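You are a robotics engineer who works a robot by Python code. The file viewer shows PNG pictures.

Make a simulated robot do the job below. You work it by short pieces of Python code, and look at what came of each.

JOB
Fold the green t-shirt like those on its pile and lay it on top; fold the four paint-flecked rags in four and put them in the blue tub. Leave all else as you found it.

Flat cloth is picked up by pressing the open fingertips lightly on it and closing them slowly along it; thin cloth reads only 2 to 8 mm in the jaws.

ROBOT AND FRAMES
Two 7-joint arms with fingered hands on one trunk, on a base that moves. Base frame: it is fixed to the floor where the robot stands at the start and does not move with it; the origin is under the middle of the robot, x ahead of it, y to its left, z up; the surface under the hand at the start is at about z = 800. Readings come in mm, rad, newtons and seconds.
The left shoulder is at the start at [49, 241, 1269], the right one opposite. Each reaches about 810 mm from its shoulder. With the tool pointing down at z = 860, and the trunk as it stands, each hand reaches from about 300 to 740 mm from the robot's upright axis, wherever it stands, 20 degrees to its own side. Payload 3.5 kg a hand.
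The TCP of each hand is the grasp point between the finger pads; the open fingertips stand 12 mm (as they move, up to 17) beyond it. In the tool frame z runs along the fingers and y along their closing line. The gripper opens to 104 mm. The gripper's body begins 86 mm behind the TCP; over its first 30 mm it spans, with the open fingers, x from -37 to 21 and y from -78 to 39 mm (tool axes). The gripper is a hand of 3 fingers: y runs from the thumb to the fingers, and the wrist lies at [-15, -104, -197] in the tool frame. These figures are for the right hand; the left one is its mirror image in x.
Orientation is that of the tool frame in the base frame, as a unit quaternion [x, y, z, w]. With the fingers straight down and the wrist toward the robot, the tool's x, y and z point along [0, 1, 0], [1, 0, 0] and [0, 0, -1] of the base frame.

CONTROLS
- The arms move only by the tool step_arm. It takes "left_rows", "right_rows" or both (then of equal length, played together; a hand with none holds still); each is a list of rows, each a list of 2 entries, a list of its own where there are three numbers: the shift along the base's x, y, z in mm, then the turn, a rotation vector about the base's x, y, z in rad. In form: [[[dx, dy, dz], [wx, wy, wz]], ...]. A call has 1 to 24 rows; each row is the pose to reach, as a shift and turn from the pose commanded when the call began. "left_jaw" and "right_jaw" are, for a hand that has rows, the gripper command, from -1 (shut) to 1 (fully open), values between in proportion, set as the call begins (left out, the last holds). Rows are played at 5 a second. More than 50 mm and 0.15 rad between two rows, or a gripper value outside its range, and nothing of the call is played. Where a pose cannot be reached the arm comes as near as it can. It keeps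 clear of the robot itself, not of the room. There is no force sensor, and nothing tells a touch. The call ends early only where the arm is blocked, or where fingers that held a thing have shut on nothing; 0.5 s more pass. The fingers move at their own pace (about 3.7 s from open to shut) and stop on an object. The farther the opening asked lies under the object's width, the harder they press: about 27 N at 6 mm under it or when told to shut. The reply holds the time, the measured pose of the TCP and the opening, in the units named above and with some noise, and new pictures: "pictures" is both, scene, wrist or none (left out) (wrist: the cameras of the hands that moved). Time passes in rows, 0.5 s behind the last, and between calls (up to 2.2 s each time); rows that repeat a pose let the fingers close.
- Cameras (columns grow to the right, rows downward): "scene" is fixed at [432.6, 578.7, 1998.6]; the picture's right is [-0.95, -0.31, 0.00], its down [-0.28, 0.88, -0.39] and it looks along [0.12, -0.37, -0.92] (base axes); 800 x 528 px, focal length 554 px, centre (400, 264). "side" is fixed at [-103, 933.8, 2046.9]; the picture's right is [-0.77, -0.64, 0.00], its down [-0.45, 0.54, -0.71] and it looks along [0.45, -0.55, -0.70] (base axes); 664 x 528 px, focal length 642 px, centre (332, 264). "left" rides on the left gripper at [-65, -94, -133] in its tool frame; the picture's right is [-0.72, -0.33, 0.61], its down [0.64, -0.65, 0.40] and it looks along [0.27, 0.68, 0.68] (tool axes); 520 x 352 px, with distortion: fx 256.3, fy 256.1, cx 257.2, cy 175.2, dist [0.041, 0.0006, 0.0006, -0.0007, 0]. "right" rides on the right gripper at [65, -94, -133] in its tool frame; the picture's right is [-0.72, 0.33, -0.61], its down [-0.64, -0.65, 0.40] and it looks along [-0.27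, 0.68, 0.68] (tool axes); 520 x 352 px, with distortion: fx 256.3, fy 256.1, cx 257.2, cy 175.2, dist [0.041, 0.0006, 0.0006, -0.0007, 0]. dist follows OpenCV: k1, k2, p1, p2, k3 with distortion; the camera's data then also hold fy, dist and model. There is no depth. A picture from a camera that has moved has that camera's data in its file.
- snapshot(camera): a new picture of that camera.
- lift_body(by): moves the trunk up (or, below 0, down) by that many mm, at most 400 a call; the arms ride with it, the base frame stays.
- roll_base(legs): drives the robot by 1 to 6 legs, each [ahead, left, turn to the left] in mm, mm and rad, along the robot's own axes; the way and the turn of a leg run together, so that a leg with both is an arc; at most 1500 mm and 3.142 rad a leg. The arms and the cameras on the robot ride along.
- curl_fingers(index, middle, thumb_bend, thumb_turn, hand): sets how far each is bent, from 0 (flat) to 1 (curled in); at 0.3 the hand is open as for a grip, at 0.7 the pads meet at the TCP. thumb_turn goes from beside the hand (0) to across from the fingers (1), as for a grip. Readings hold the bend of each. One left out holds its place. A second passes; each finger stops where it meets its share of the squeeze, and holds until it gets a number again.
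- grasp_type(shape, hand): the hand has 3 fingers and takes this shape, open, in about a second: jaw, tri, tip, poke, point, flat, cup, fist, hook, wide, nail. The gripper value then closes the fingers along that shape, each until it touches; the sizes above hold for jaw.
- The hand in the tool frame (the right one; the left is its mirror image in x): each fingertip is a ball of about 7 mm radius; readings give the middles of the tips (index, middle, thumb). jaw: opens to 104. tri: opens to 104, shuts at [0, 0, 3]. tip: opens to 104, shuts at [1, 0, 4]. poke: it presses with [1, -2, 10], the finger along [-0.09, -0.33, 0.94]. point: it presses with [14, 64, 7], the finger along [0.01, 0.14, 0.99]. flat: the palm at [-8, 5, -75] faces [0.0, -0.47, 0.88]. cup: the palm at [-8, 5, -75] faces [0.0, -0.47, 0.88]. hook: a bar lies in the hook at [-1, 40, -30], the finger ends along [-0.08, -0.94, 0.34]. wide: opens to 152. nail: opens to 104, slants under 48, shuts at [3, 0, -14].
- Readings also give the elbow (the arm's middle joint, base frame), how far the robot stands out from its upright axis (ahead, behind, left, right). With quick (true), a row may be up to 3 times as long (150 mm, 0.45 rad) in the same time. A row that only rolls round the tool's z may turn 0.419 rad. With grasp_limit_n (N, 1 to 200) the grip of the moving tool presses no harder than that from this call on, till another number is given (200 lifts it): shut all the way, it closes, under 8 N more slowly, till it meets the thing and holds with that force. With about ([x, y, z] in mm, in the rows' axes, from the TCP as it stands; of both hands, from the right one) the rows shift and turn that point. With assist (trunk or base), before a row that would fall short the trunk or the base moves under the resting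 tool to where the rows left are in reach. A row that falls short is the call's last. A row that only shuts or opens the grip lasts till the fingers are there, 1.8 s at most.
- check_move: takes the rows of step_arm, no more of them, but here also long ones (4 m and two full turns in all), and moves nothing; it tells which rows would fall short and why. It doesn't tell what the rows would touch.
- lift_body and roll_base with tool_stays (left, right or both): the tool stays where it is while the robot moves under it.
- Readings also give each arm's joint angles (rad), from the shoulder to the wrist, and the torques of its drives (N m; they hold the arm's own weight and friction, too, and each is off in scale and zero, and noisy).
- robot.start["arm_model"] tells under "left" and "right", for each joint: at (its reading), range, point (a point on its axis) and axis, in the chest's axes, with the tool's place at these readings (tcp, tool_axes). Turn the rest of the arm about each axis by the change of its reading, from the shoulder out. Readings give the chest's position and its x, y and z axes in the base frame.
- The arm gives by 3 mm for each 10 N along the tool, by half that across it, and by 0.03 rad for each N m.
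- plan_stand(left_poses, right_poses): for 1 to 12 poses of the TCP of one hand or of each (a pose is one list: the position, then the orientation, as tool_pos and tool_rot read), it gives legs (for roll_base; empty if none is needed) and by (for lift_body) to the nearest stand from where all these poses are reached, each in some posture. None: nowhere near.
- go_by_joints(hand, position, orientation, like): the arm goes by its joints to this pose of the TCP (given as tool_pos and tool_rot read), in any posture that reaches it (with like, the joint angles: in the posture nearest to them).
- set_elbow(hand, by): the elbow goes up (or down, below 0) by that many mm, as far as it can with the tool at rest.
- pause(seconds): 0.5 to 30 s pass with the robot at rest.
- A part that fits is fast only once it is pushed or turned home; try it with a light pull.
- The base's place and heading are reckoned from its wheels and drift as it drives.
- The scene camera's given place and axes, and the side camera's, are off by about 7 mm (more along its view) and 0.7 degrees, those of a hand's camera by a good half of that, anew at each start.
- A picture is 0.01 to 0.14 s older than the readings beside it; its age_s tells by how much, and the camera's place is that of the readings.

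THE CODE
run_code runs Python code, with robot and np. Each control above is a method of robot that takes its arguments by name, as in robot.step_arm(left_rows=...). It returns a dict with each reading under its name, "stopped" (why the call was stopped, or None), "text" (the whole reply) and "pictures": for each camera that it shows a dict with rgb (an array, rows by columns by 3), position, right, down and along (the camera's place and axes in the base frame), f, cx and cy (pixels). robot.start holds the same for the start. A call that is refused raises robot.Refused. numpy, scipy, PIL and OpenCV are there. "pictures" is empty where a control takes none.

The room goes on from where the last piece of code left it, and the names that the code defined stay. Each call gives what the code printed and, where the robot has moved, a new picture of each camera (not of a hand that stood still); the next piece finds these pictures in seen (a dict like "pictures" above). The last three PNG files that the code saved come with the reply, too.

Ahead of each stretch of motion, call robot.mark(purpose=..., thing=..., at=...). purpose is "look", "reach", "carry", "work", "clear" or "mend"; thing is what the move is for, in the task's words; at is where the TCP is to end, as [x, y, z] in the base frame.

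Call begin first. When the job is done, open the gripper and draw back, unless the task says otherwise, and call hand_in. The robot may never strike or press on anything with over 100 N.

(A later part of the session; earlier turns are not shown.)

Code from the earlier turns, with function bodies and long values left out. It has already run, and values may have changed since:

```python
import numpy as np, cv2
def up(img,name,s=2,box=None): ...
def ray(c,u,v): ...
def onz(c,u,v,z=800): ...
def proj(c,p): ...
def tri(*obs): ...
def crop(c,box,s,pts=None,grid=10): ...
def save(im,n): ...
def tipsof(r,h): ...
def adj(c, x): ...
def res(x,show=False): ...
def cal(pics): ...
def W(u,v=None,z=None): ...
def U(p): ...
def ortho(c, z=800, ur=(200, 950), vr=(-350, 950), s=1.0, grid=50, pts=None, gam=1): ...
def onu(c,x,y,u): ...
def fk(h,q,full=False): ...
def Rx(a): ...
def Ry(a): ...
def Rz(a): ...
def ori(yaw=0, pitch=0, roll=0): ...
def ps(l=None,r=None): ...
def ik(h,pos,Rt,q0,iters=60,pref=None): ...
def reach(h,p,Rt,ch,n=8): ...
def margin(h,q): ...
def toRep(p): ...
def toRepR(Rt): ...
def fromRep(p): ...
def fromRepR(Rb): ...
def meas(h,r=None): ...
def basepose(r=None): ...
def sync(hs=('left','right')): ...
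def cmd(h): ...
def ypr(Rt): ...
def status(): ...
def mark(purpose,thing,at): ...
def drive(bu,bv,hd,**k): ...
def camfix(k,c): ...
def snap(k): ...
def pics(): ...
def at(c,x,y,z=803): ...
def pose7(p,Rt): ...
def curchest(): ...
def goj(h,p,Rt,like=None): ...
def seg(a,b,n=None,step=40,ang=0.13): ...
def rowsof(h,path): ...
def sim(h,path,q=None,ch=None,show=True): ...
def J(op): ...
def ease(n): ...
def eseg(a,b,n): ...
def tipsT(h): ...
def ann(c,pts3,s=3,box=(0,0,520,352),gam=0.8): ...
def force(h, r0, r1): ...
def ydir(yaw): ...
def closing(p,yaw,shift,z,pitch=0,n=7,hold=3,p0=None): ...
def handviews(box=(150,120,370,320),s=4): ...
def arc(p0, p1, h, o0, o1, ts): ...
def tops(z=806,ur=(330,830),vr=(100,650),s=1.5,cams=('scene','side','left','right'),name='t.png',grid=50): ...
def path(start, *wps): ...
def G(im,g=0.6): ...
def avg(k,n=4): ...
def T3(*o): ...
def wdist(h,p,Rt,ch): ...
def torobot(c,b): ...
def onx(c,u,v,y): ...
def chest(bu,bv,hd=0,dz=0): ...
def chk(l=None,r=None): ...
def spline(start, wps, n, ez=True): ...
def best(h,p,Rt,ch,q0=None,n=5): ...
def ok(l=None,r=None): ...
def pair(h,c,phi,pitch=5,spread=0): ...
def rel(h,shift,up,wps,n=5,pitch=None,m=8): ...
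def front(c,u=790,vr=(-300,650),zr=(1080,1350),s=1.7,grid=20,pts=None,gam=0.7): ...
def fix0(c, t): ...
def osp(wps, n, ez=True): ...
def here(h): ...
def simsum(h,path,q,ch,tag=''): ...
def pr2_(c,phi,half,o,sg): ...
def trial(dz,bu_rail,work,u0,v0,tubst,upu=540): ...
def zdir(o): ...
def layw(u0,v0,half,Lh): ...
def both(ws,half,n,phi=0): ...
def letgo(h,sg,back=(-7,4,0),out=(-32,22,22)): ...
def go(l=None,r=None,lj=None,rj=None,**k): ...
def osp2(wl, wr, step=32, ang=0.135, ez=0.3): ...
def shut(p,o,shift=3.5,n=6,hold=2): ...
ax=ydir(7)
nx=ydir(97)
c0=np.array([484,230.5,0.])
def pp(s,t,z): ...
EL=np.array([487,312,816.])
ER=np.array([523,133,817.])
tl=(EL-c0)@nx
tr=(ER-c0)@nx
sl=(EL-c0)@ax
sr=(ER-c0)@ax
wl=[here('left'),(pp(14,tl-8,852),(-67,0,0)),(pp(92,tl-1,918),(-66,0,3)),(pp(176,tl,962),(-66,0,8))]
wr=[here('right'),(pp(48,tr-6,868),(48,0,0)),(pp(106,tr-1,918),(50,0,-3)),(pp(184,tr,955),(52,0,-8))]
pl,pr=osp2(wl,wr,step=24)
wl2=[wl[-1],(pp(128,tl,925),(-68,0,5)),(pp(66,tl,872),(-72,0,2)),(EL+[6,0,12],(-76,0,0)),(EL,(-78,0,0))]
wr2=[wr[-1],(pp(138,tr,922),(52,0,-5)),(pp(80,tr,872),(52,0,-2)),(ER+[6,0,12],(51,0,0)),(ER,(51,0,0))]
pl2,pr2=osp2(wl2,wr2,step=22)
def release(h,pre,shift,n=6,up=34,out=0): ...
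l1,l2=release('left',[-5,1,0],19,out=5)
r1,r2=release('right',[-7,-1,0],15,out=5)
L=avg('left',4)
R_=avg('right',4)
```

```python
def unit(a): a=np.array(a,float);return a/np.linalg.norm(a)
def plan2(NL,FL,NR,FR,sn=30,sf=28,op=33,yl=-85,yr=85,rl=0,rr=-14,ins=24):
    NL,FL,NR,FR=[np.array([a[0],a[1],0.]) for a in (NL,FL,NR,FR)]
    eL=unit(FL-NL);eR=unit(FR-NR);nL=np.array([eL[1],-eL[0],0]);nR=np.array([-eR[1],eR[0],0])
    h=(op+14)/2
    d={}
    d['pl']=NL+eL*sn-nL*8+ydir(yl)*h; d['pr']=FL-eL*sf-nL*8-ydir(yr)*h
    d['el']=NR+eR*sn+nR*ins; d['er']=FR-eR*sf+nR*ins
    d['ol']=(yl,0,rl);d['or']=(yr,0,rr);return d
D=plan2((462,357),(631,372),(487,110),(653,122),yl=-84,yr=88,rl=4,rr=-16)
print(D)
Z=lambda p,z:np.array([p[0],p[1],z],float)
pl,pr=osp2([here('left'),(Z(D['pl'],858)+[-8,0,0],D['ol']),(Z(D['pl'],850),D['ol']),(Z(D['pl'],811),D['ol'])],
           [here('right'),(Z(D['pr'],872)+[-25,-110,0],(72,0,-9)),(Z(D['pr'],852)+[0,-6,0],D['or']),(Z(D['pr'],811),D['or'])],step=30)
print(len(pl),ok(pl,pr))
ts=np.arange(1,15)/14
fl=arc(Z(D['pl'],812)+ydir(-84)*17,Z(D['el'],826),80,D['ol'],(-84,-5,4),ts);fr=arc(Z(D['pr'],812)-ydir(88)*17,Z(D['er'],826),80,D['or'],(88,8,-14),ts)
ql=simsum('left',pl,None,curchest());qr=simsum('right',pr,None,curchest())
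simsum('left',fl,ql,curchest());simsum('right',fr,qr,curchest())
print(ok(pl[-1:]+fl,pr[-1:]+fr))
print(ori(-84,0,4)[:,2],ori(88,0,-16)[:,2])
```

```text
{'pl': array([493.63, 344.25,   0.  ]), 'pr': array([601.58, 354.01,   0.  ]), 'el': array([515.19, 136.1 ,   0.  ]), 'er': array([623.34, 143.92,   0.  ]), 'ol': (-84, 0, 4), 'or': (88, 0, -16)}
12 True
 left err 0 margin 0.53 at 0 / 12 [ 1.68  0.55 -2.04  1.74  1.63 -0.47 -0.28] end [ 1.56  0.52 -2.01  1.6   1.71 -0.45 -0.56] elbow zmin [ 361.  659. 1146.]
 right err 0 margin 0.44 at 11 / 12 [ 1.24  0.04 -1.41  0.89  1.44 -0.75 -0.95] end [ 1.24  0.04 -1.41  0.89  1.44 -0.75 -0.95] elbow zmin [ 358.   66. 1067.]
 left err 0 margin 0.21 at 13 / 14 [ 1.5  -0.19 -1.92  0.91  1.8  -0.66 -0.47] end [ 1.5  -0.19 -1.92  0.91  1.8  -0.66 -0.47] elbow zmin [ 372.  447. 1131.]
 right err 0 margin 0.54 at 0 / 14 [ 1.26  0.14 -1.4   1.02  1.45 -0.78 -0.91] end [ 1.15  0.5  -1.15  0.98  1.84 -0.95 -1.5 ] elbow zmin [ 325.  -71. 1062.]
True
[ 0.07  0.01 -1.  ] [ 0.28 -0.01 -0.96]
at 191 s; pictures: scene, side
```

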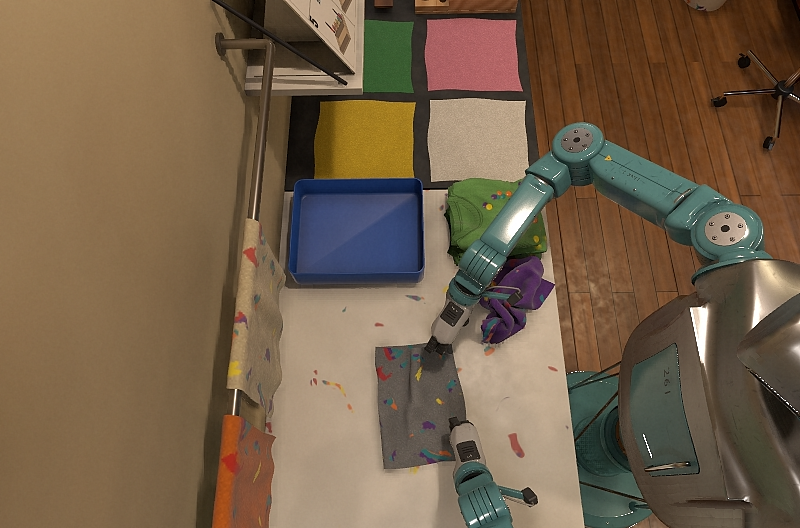

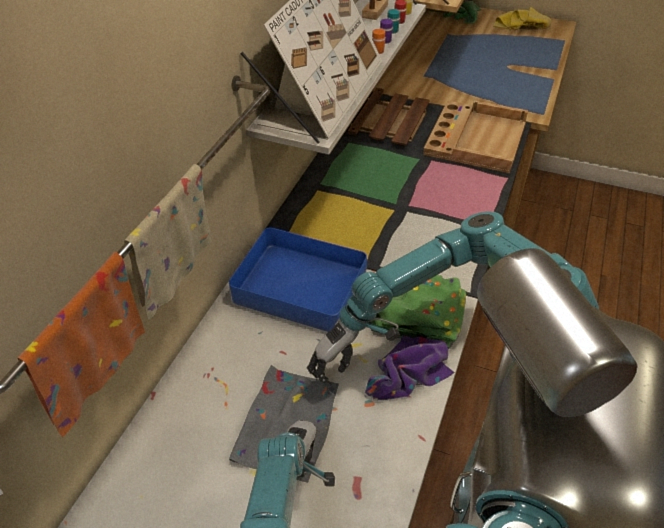

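```python
D['ol']=(-84,1,4)
mark('reach','grey paint-flecked rag',Z(D['pl'],811))
pl,pr=osp2([here('left'),(Z(D['pl'],854)+[-8,0,0],D['ol']),(Z(D['pl'],846),D['ol']),(Z(D['pl'],811),D['ol'])],
           [here('right'),(Z(D['pr'],872)+[-25,-110,0],(72,0,-9)),(Z(D['pr'],850)+[0,-4,0],D['or']),(Z(D['pr'],811),D['or'])],step=30)
pl.insert(-1,(Z(D['pl'],816),ori(*D['ol'])));pr.insert(-1,(Z(D['pr'],816),ori(*D['or'])))
go(pl,pr,33,33)
status();print(tipsT('left').round(1),tipsT('right').round(1))
A={k:snap(k) for k in ('left','right')}
mark('work','grey paint-flecked rag',Z(D['el'],826))
cl=shut(Z(D['pl'],811),D['ol'],18,6,2);cr=shut(Z(D['pr'],811),D['or'],-14,6,2)
ts=np.arange(1,15)/14
fl=arc(cl[-1][0],Z(D['el'],826),80,D['ol'],(-84,-5,4),ts);fr=arc(cr[-1][0],Z(D['er'],826),80,D['or'],(88,8,-14),ts)
go(cl+fl[:4],cr+fr[:4],0,0)
status()
C={k:snap(k) for k in ('left','right','scene','side')}
save(G(np.vstack([np.hstack([crop(A['left'],(130,120,390,340),2.8,grid=0),crop(A['right'],(130,120,390,340),2.8,grid=0)]),np.hstack([crop(C['left'],(130,120,390,340),2.8,grid=0),crop(C['right'],(130,120,390,340),2.8,grid=0)])]),0.65),'h.png')
save(np.hstack([crop(C['scene'],(340,320,500,500),4,grid=0),crop(C['side'],(200,340,360,520),4,grid=0)]),'s.png')
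```

```text
t 194.2 stopped: None base [ 21.6 296.   -0.4] chest [  67.  294. 1201.] bow 7.5
  left [493.8 344.2 812.4] [-83.7   0.9   4.1] cmd [493.6 344.2 811. ] open 33.7 q [ 1.55  0.53 -2.01  1.6   1.73 -0.43 -0.58] elb [ 360.  661. 1146.]
  right [601.  355.3 814. ] [ 87.8   0.2 -15.9] cmd [601.6 354.  811. ] open 33.5 q [ 1.23  0.04 -1.38  0.89  1.43 -0.76 -0.95] elb [ 357.   66. 1067.]
[[490.1 320.8 808.2]
 [507.4 321.6 810.2]
 [490.7 368.2 809.6]] [[596.9 378.9 809.1]
 [613.7 379.2 813.6]
 [601.1 330.7 811.1]]
t 197.1 stopped: None base [ 21.7 295.9  -0.4] chest [  68.  294. 1200.] bow 7.6
  left [499.9 285.7 876.8] [-84.   -0.8   3.8] cmd [499.7 285.9 876.7] open 0.0 q [ 1.71  0.38 -1.98  1.61  1.72 -0.54 -0.36] elb [ 381.  619. 1188.]
  right [605.1 297.7 876.9] [ 87.9   2.2 -15.3] cmd [605.8 298.3 876.7] open 0.0 q [ 1.31  0.28 -1.35  1.18  1.49 -0.85 -0.88] elb [ 362.   -6. 1091.]
at 198 s; pictures: scene, right, left, side, h.png, s.png
```

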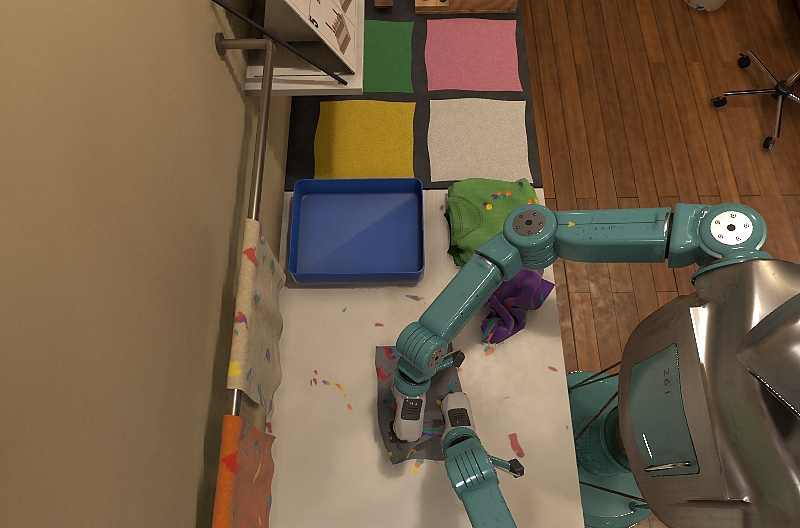

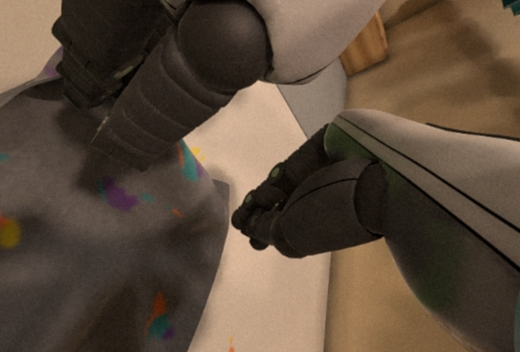

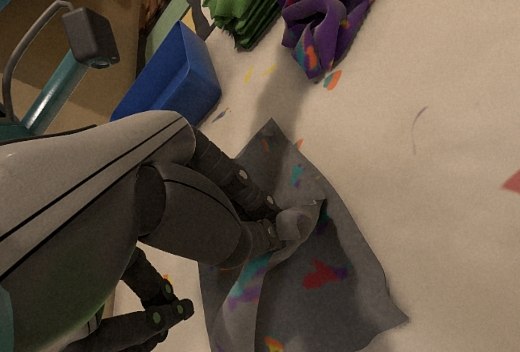

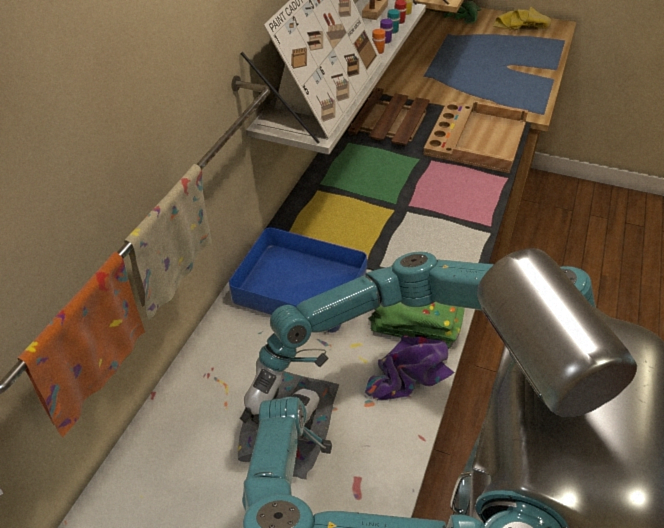

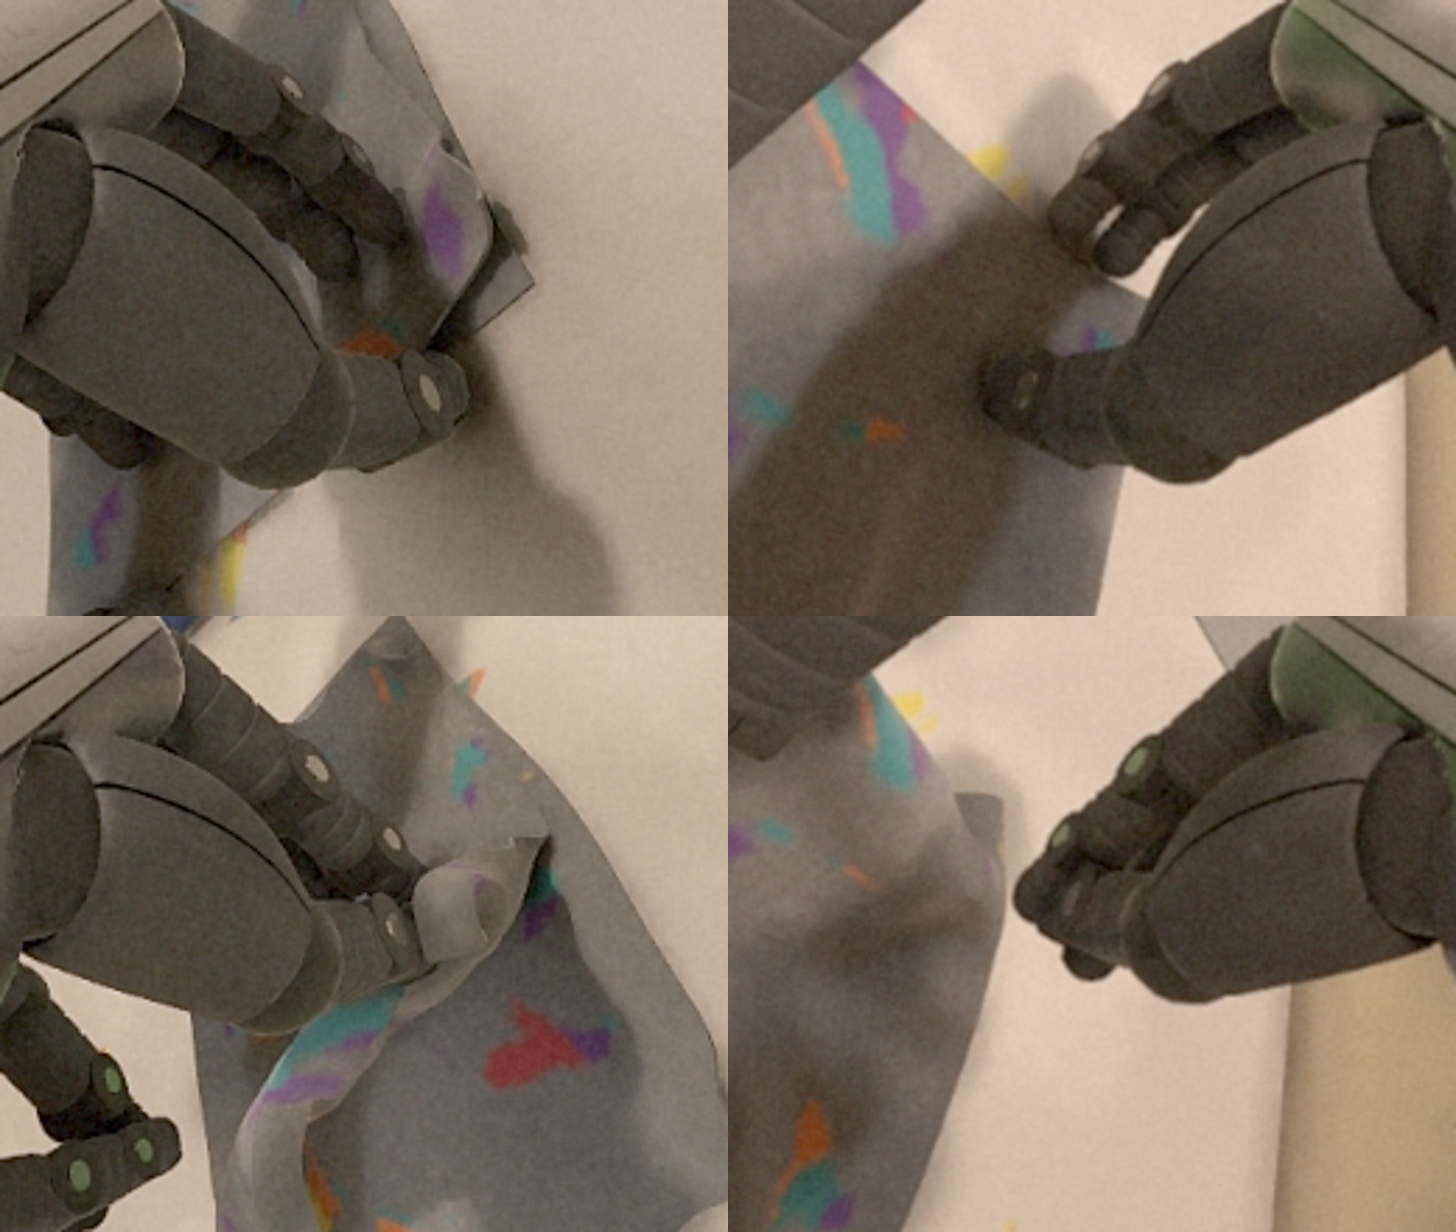

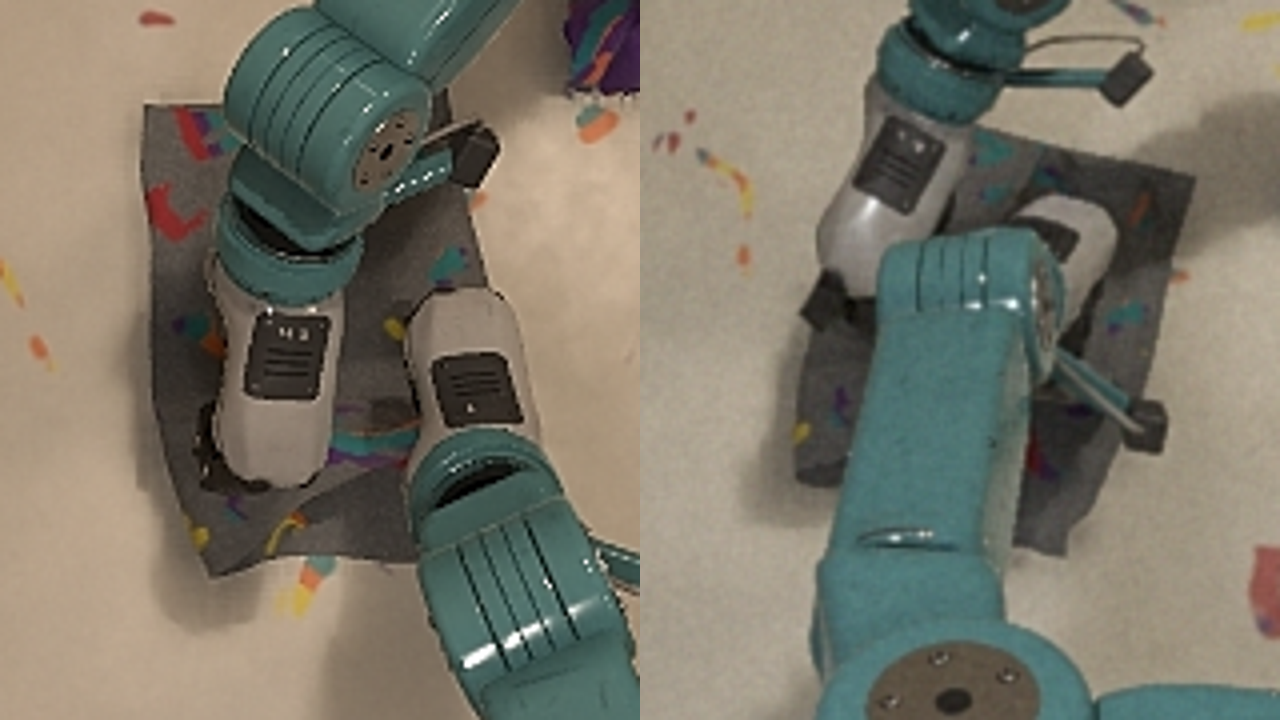

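```python
OLb=(-84,1,2)
bL=np.array([495,328,813.])
mark('mend','grey paint-flecked rag',bL)
pl,pr=osp2([here('left'),([497,316,842],OLb),(bL,OLb)],[here('right'),([612,270,882],(87,1,-13)),([618,244,870],(86,0,-12))],step=18)
go(pl,pr,None,92)
l2=seg(cmd('left'),(bL-ydir(-84)*24,ori(*OLb)),8);l2+=[l2[-1]]
go(l2,None,46)
A=snap('left')
OL=(-85,0.5,0)
pl=osp([here('left'),(l2[-1][0]+[0,-2,30],OLb),([497,290,868],OL),([499,236,866],OL)],8)
mark('reach','grey paint-flecked rag',(499,236,811))
go(pl,None,92)
status()
C=tops(804,(400,760),(20,440),1.6)
save(G(crop(A,(130,120,390,340),3,grid=0),0.65),'h.png')
```

```text
t 203.3 stopped: None base [ 21.7 295.9  -0.4] chest [  68.  294. 1201.] bow 7.6
  left [499.  235.7 866.3] [-84.9   0.6   0.1] cmd [499. 236. 866.] open 92.0 q [ 1.62  0.24 -1.92  1.43  1.83 -0.58 -0.46] elb [ 388.  577. 1164.]
  right [617.3 243.6 870.1] [ 86.1  -0.2 -11.9] cmd [618. 244. 870.] open 93.5 q [ 1.31  0.33 -1.31  1.1   1.57 -0.94 -0.99] elb [ 359.  -22. 1093.]
at 203 s; pictures: scene, right, left, side, t.png, h.png
```

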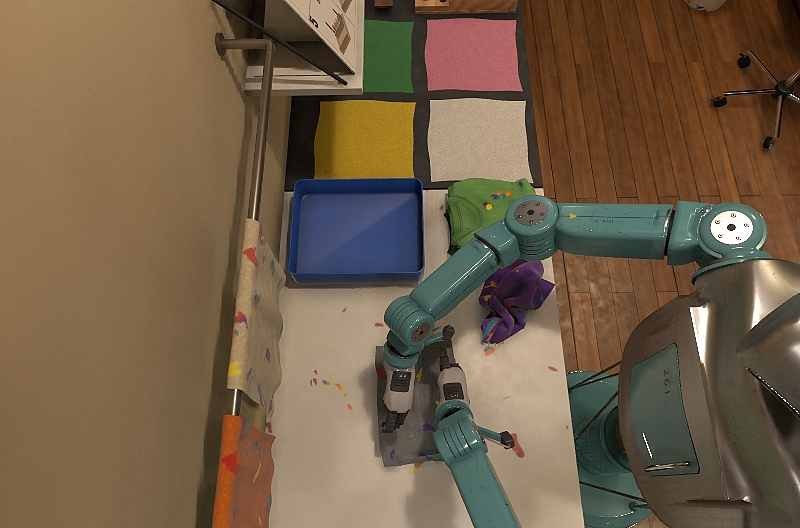

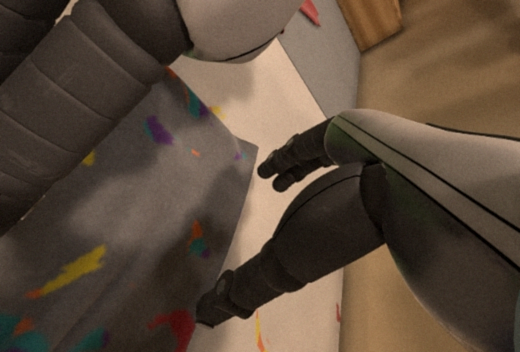

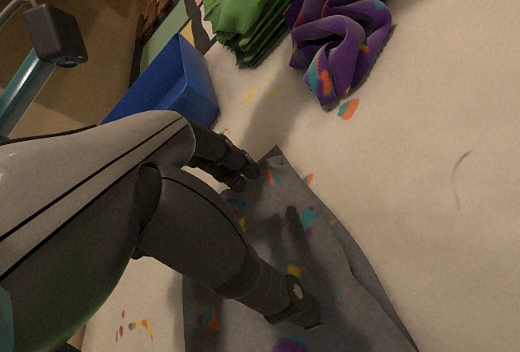

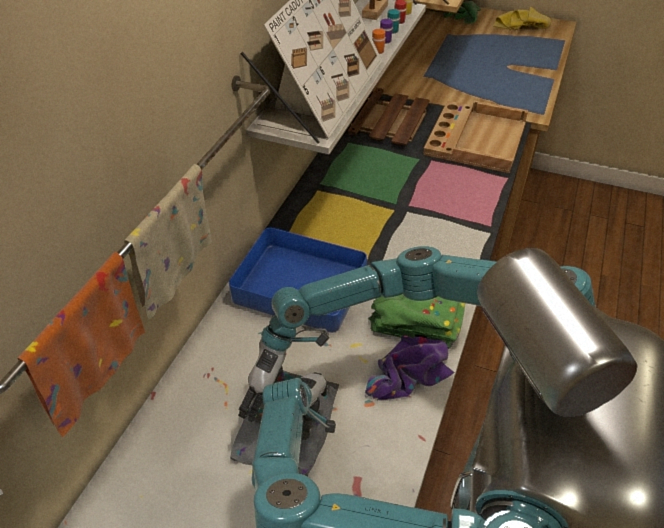

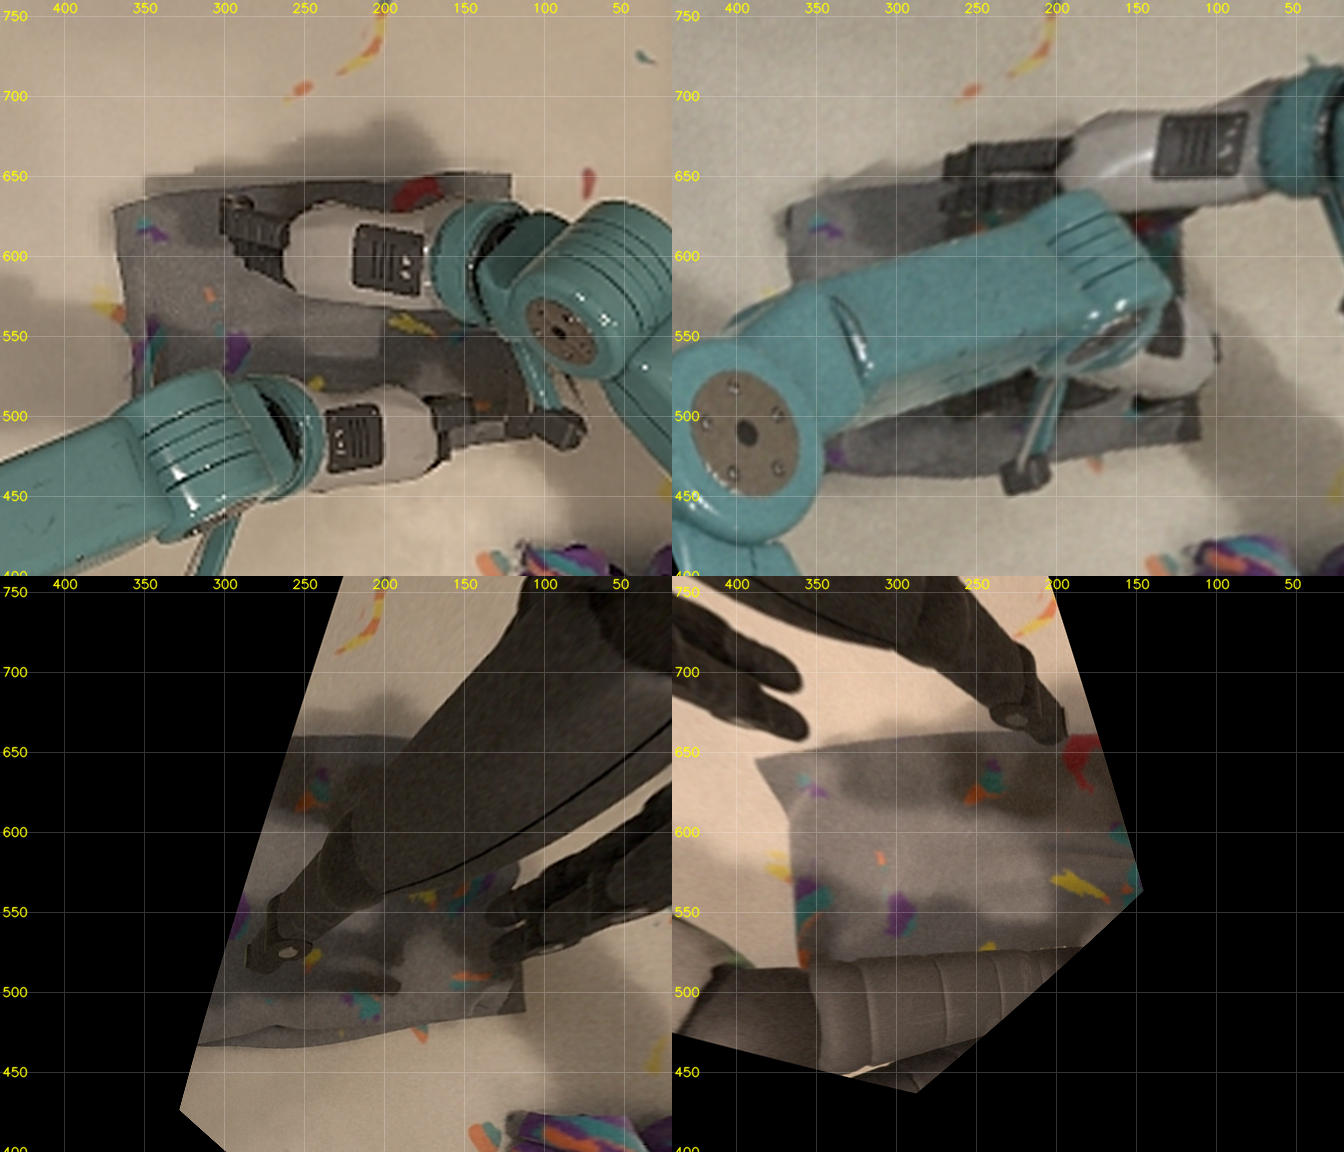

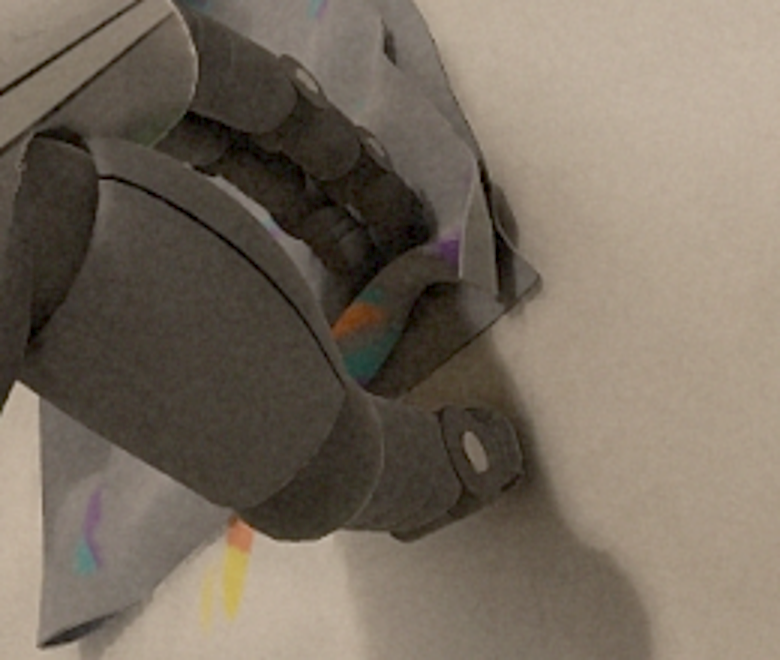

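```python
OL=(-86,0.5,0);OR=(88,0,-11)
PL=np.array([504,235.5,811.]);PR=np.array([615,243.5,811.])
pl=path(cmd('left'),(Z(PL,822),ori(*OL),3),(PL,ori(*OL),2));pr=path(cmd('right'),(Z(PR,822),ori(*OR),3),(PR,ori(*OR),2))
go(pl,pr)
status();print(tipsT('left').round(1),tipsT('right').round(1))
mark('work','grey paint-flecked rag',PL)
go([pl[-1]]*19,[pr[-1]]*19,0,0)
status();print(tipsT('left').round(1),tipsT('right').round(1))
C=tops(804,(400,760),(20,440),1.6)
save(G(np.hstack([crop(C['left'],(130,90,450,352),2.6,grid=0),crop(C['right'],(30,90,350,352),2.6,grid=0)]),0.65),'h.png')
```

```text
t 204.7 stopped: None base [ 21.6 296.   -0.4] chest [  67.  294. 1201.] bow 7.5
  left [503.9 235.5 812.3] [-86.2   0.6   0.1] cmd [504.  235.5 811. ] open 92.0 q [ 1.49  0.19 -1.91  1.27  1.87 -0.56 -0.64] elb [ 382.  562. 1125.]
  right [614.5 243.6 812.9] [ 88.    0.1 -10.8] cmd [615.  243.5 811. ] open 93.4 q [ 1.22  0.25 -1.28  0.92  1.61 -0.92 -1.19] elb [ 352.    2. 1067.]
[[501.5 182.1 808.6]
 [518.4 184.  808.9]
 [500.7 288.8 808.9]] [[611.6 296.6 807.9]
 [629.4 296.7 811.3]
 [612.5 189.7 809.4]]
t 213.2 stopped: None base [ 21.7 295.9  -0.4] chest [  67.  294. 1201.] bow 7.5
  left [505.3 234.8 814.5] [-86.1   0.9   0.2] cmd [504.  235.5 811. ] open 0.0 q [ 1.49  0.19 -1.91  1.27  1.87 -0.56 -0.63] elb [ 383.  563. 1125.]
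  right [614.7 244.3 814.1] [ 88.   -0.  -10.9] cmd [615.  243.5 811. ] open 0.0 q [ 1.22  0.25 -1.28  0.92  1.61 -0.92 -1.18] elb [ 353.    2. 1067.]
[[499.5 232.1 810.6]
 [514.4 233.8 811.4]
 [505.5 247.  811.3]] [[610.1 249.3 808.8]
 [625.2 245.6 811.3]
 [614.  233.  811.5]]
at 213 s; pictures: scene, right, left, side, t.png, h.png
```

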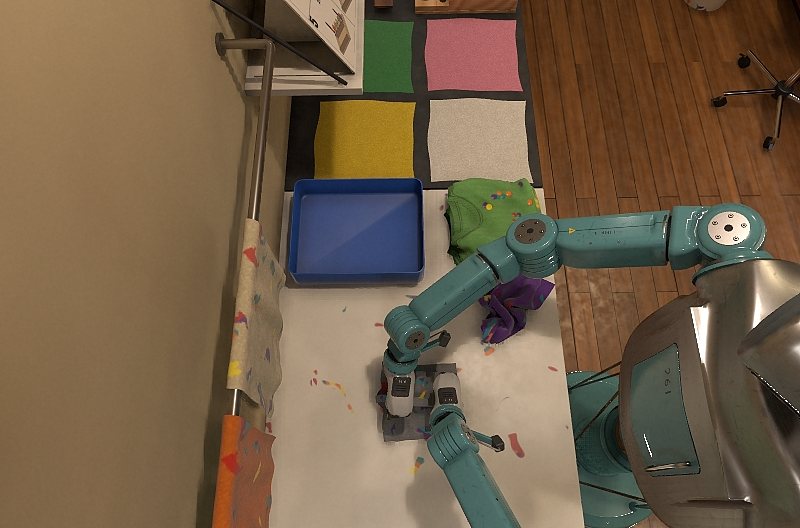

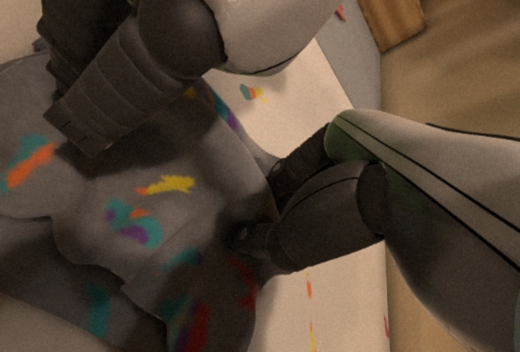

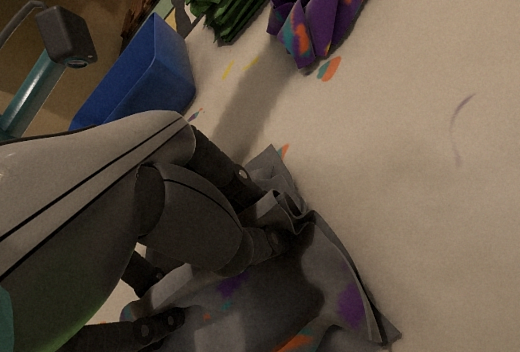

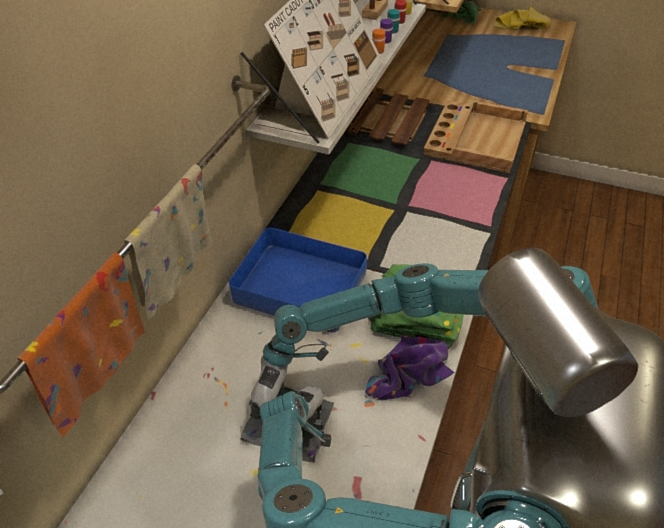

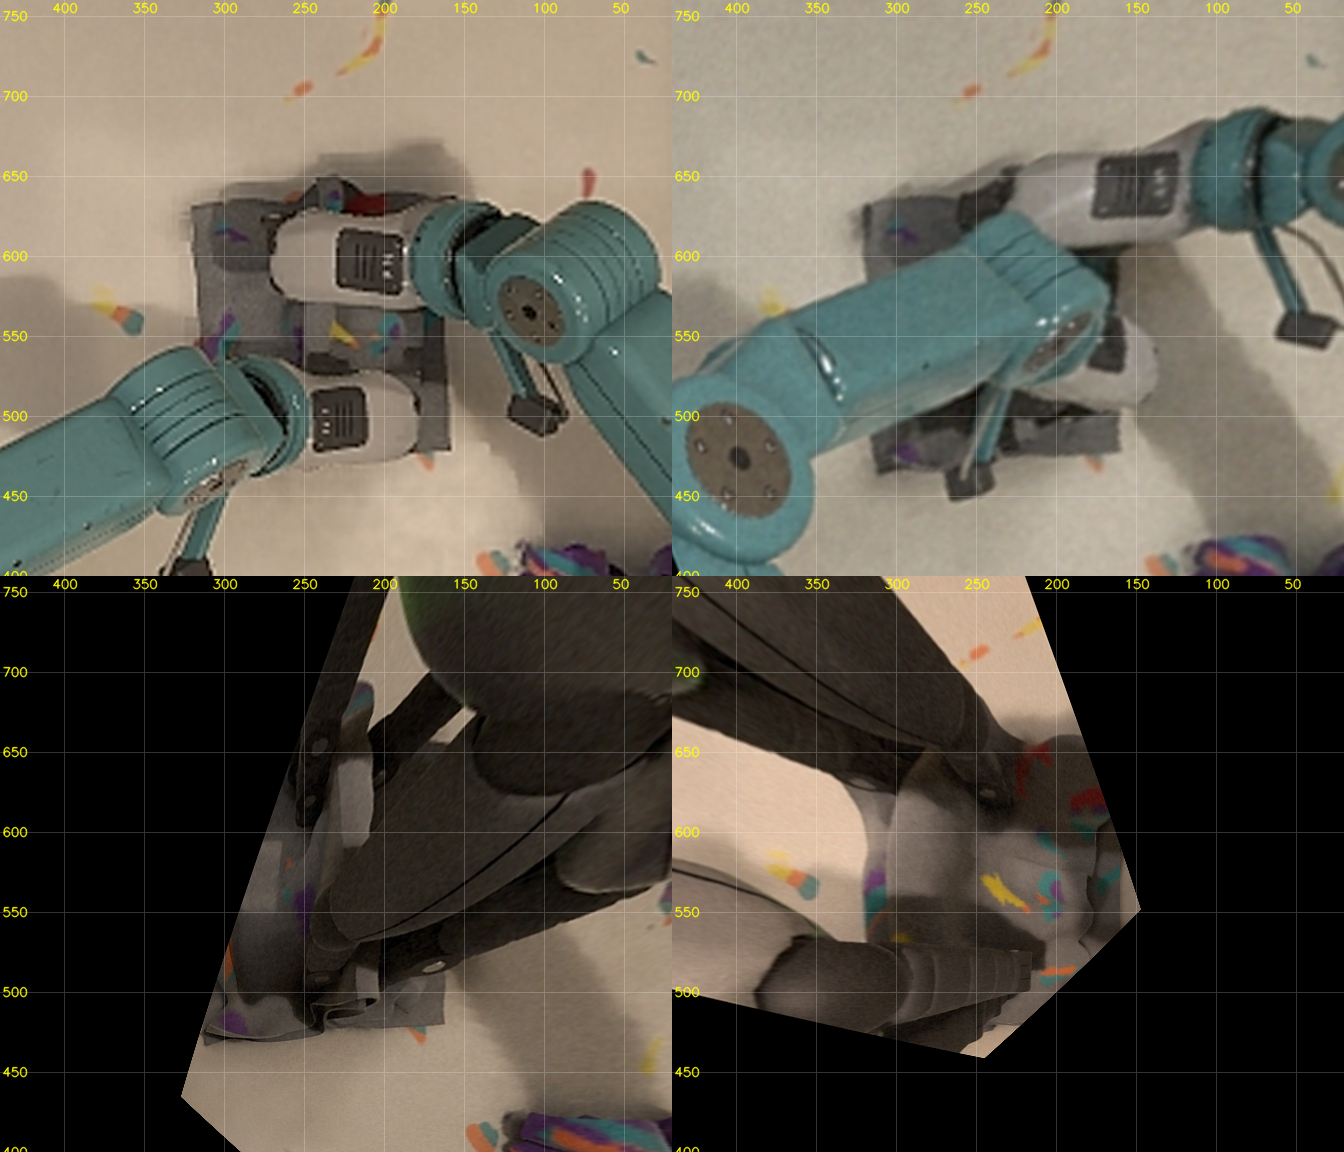

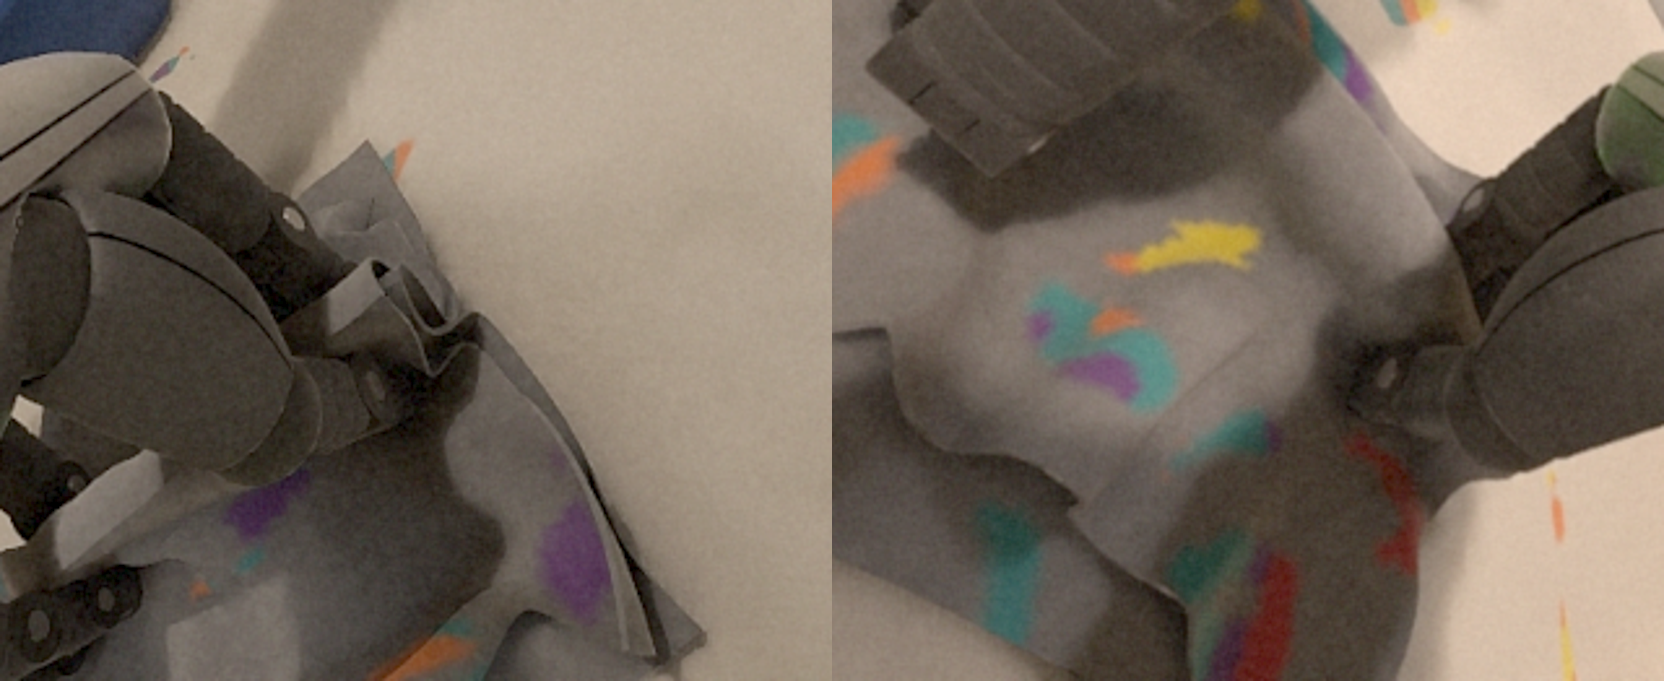

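```python
mark('carry','grey paint-flecked rag',Z(PL,965))
pl=eseg(cmd('left'),(Z(PL,965)+[0,2,0],ori(-88,0,8)),8);pr=eseg(cmd('right'),(Z(PR,965)+[1,-2,0],ori(89,0,-16)),8)
go(pl,pr)
status()
C={k:snap(k) for k in ('left','right','scene','side')}
save(G(np.hstack([crop(C['left'],(130,90,450,352),2.6,grid=0),crop(C['right'],(30,90,350,352),2.6,grid=0)]),0.65),'h.png')
save(G(np.hstack([crop(C['scene'],(340,320,500,500),4,grid=0),crop(C['side'],(180,300,360,480),4,grid=0)]),0.8),'s.png')
```

```text
t 215.2 stopped: None base [ 21.7 295.9  -0.4] chest [  68.  294. 1201.] bow 7.5
  left [504.5 237.8 965.8] [-88.   0.   8.] cmd [504.  237.5 965. ] open 0.0 q [ 1.86  0.29 -1.89  1.61  1.78 -0.64 -0.34] elb [ 386.  592. 1236.]
  right [615.  241.3 965.8] [ 88.8  -0.1 -15.8] cmd [616.  241.5 965. ] open 0.0 q [ 1.45  0.41 -1.27  1.29  1.57 -1.05 -0.89] elb [ 364.  -46. 1134.]
at 216 s; pictures: scene, right, left, side, h.png, s.png
```

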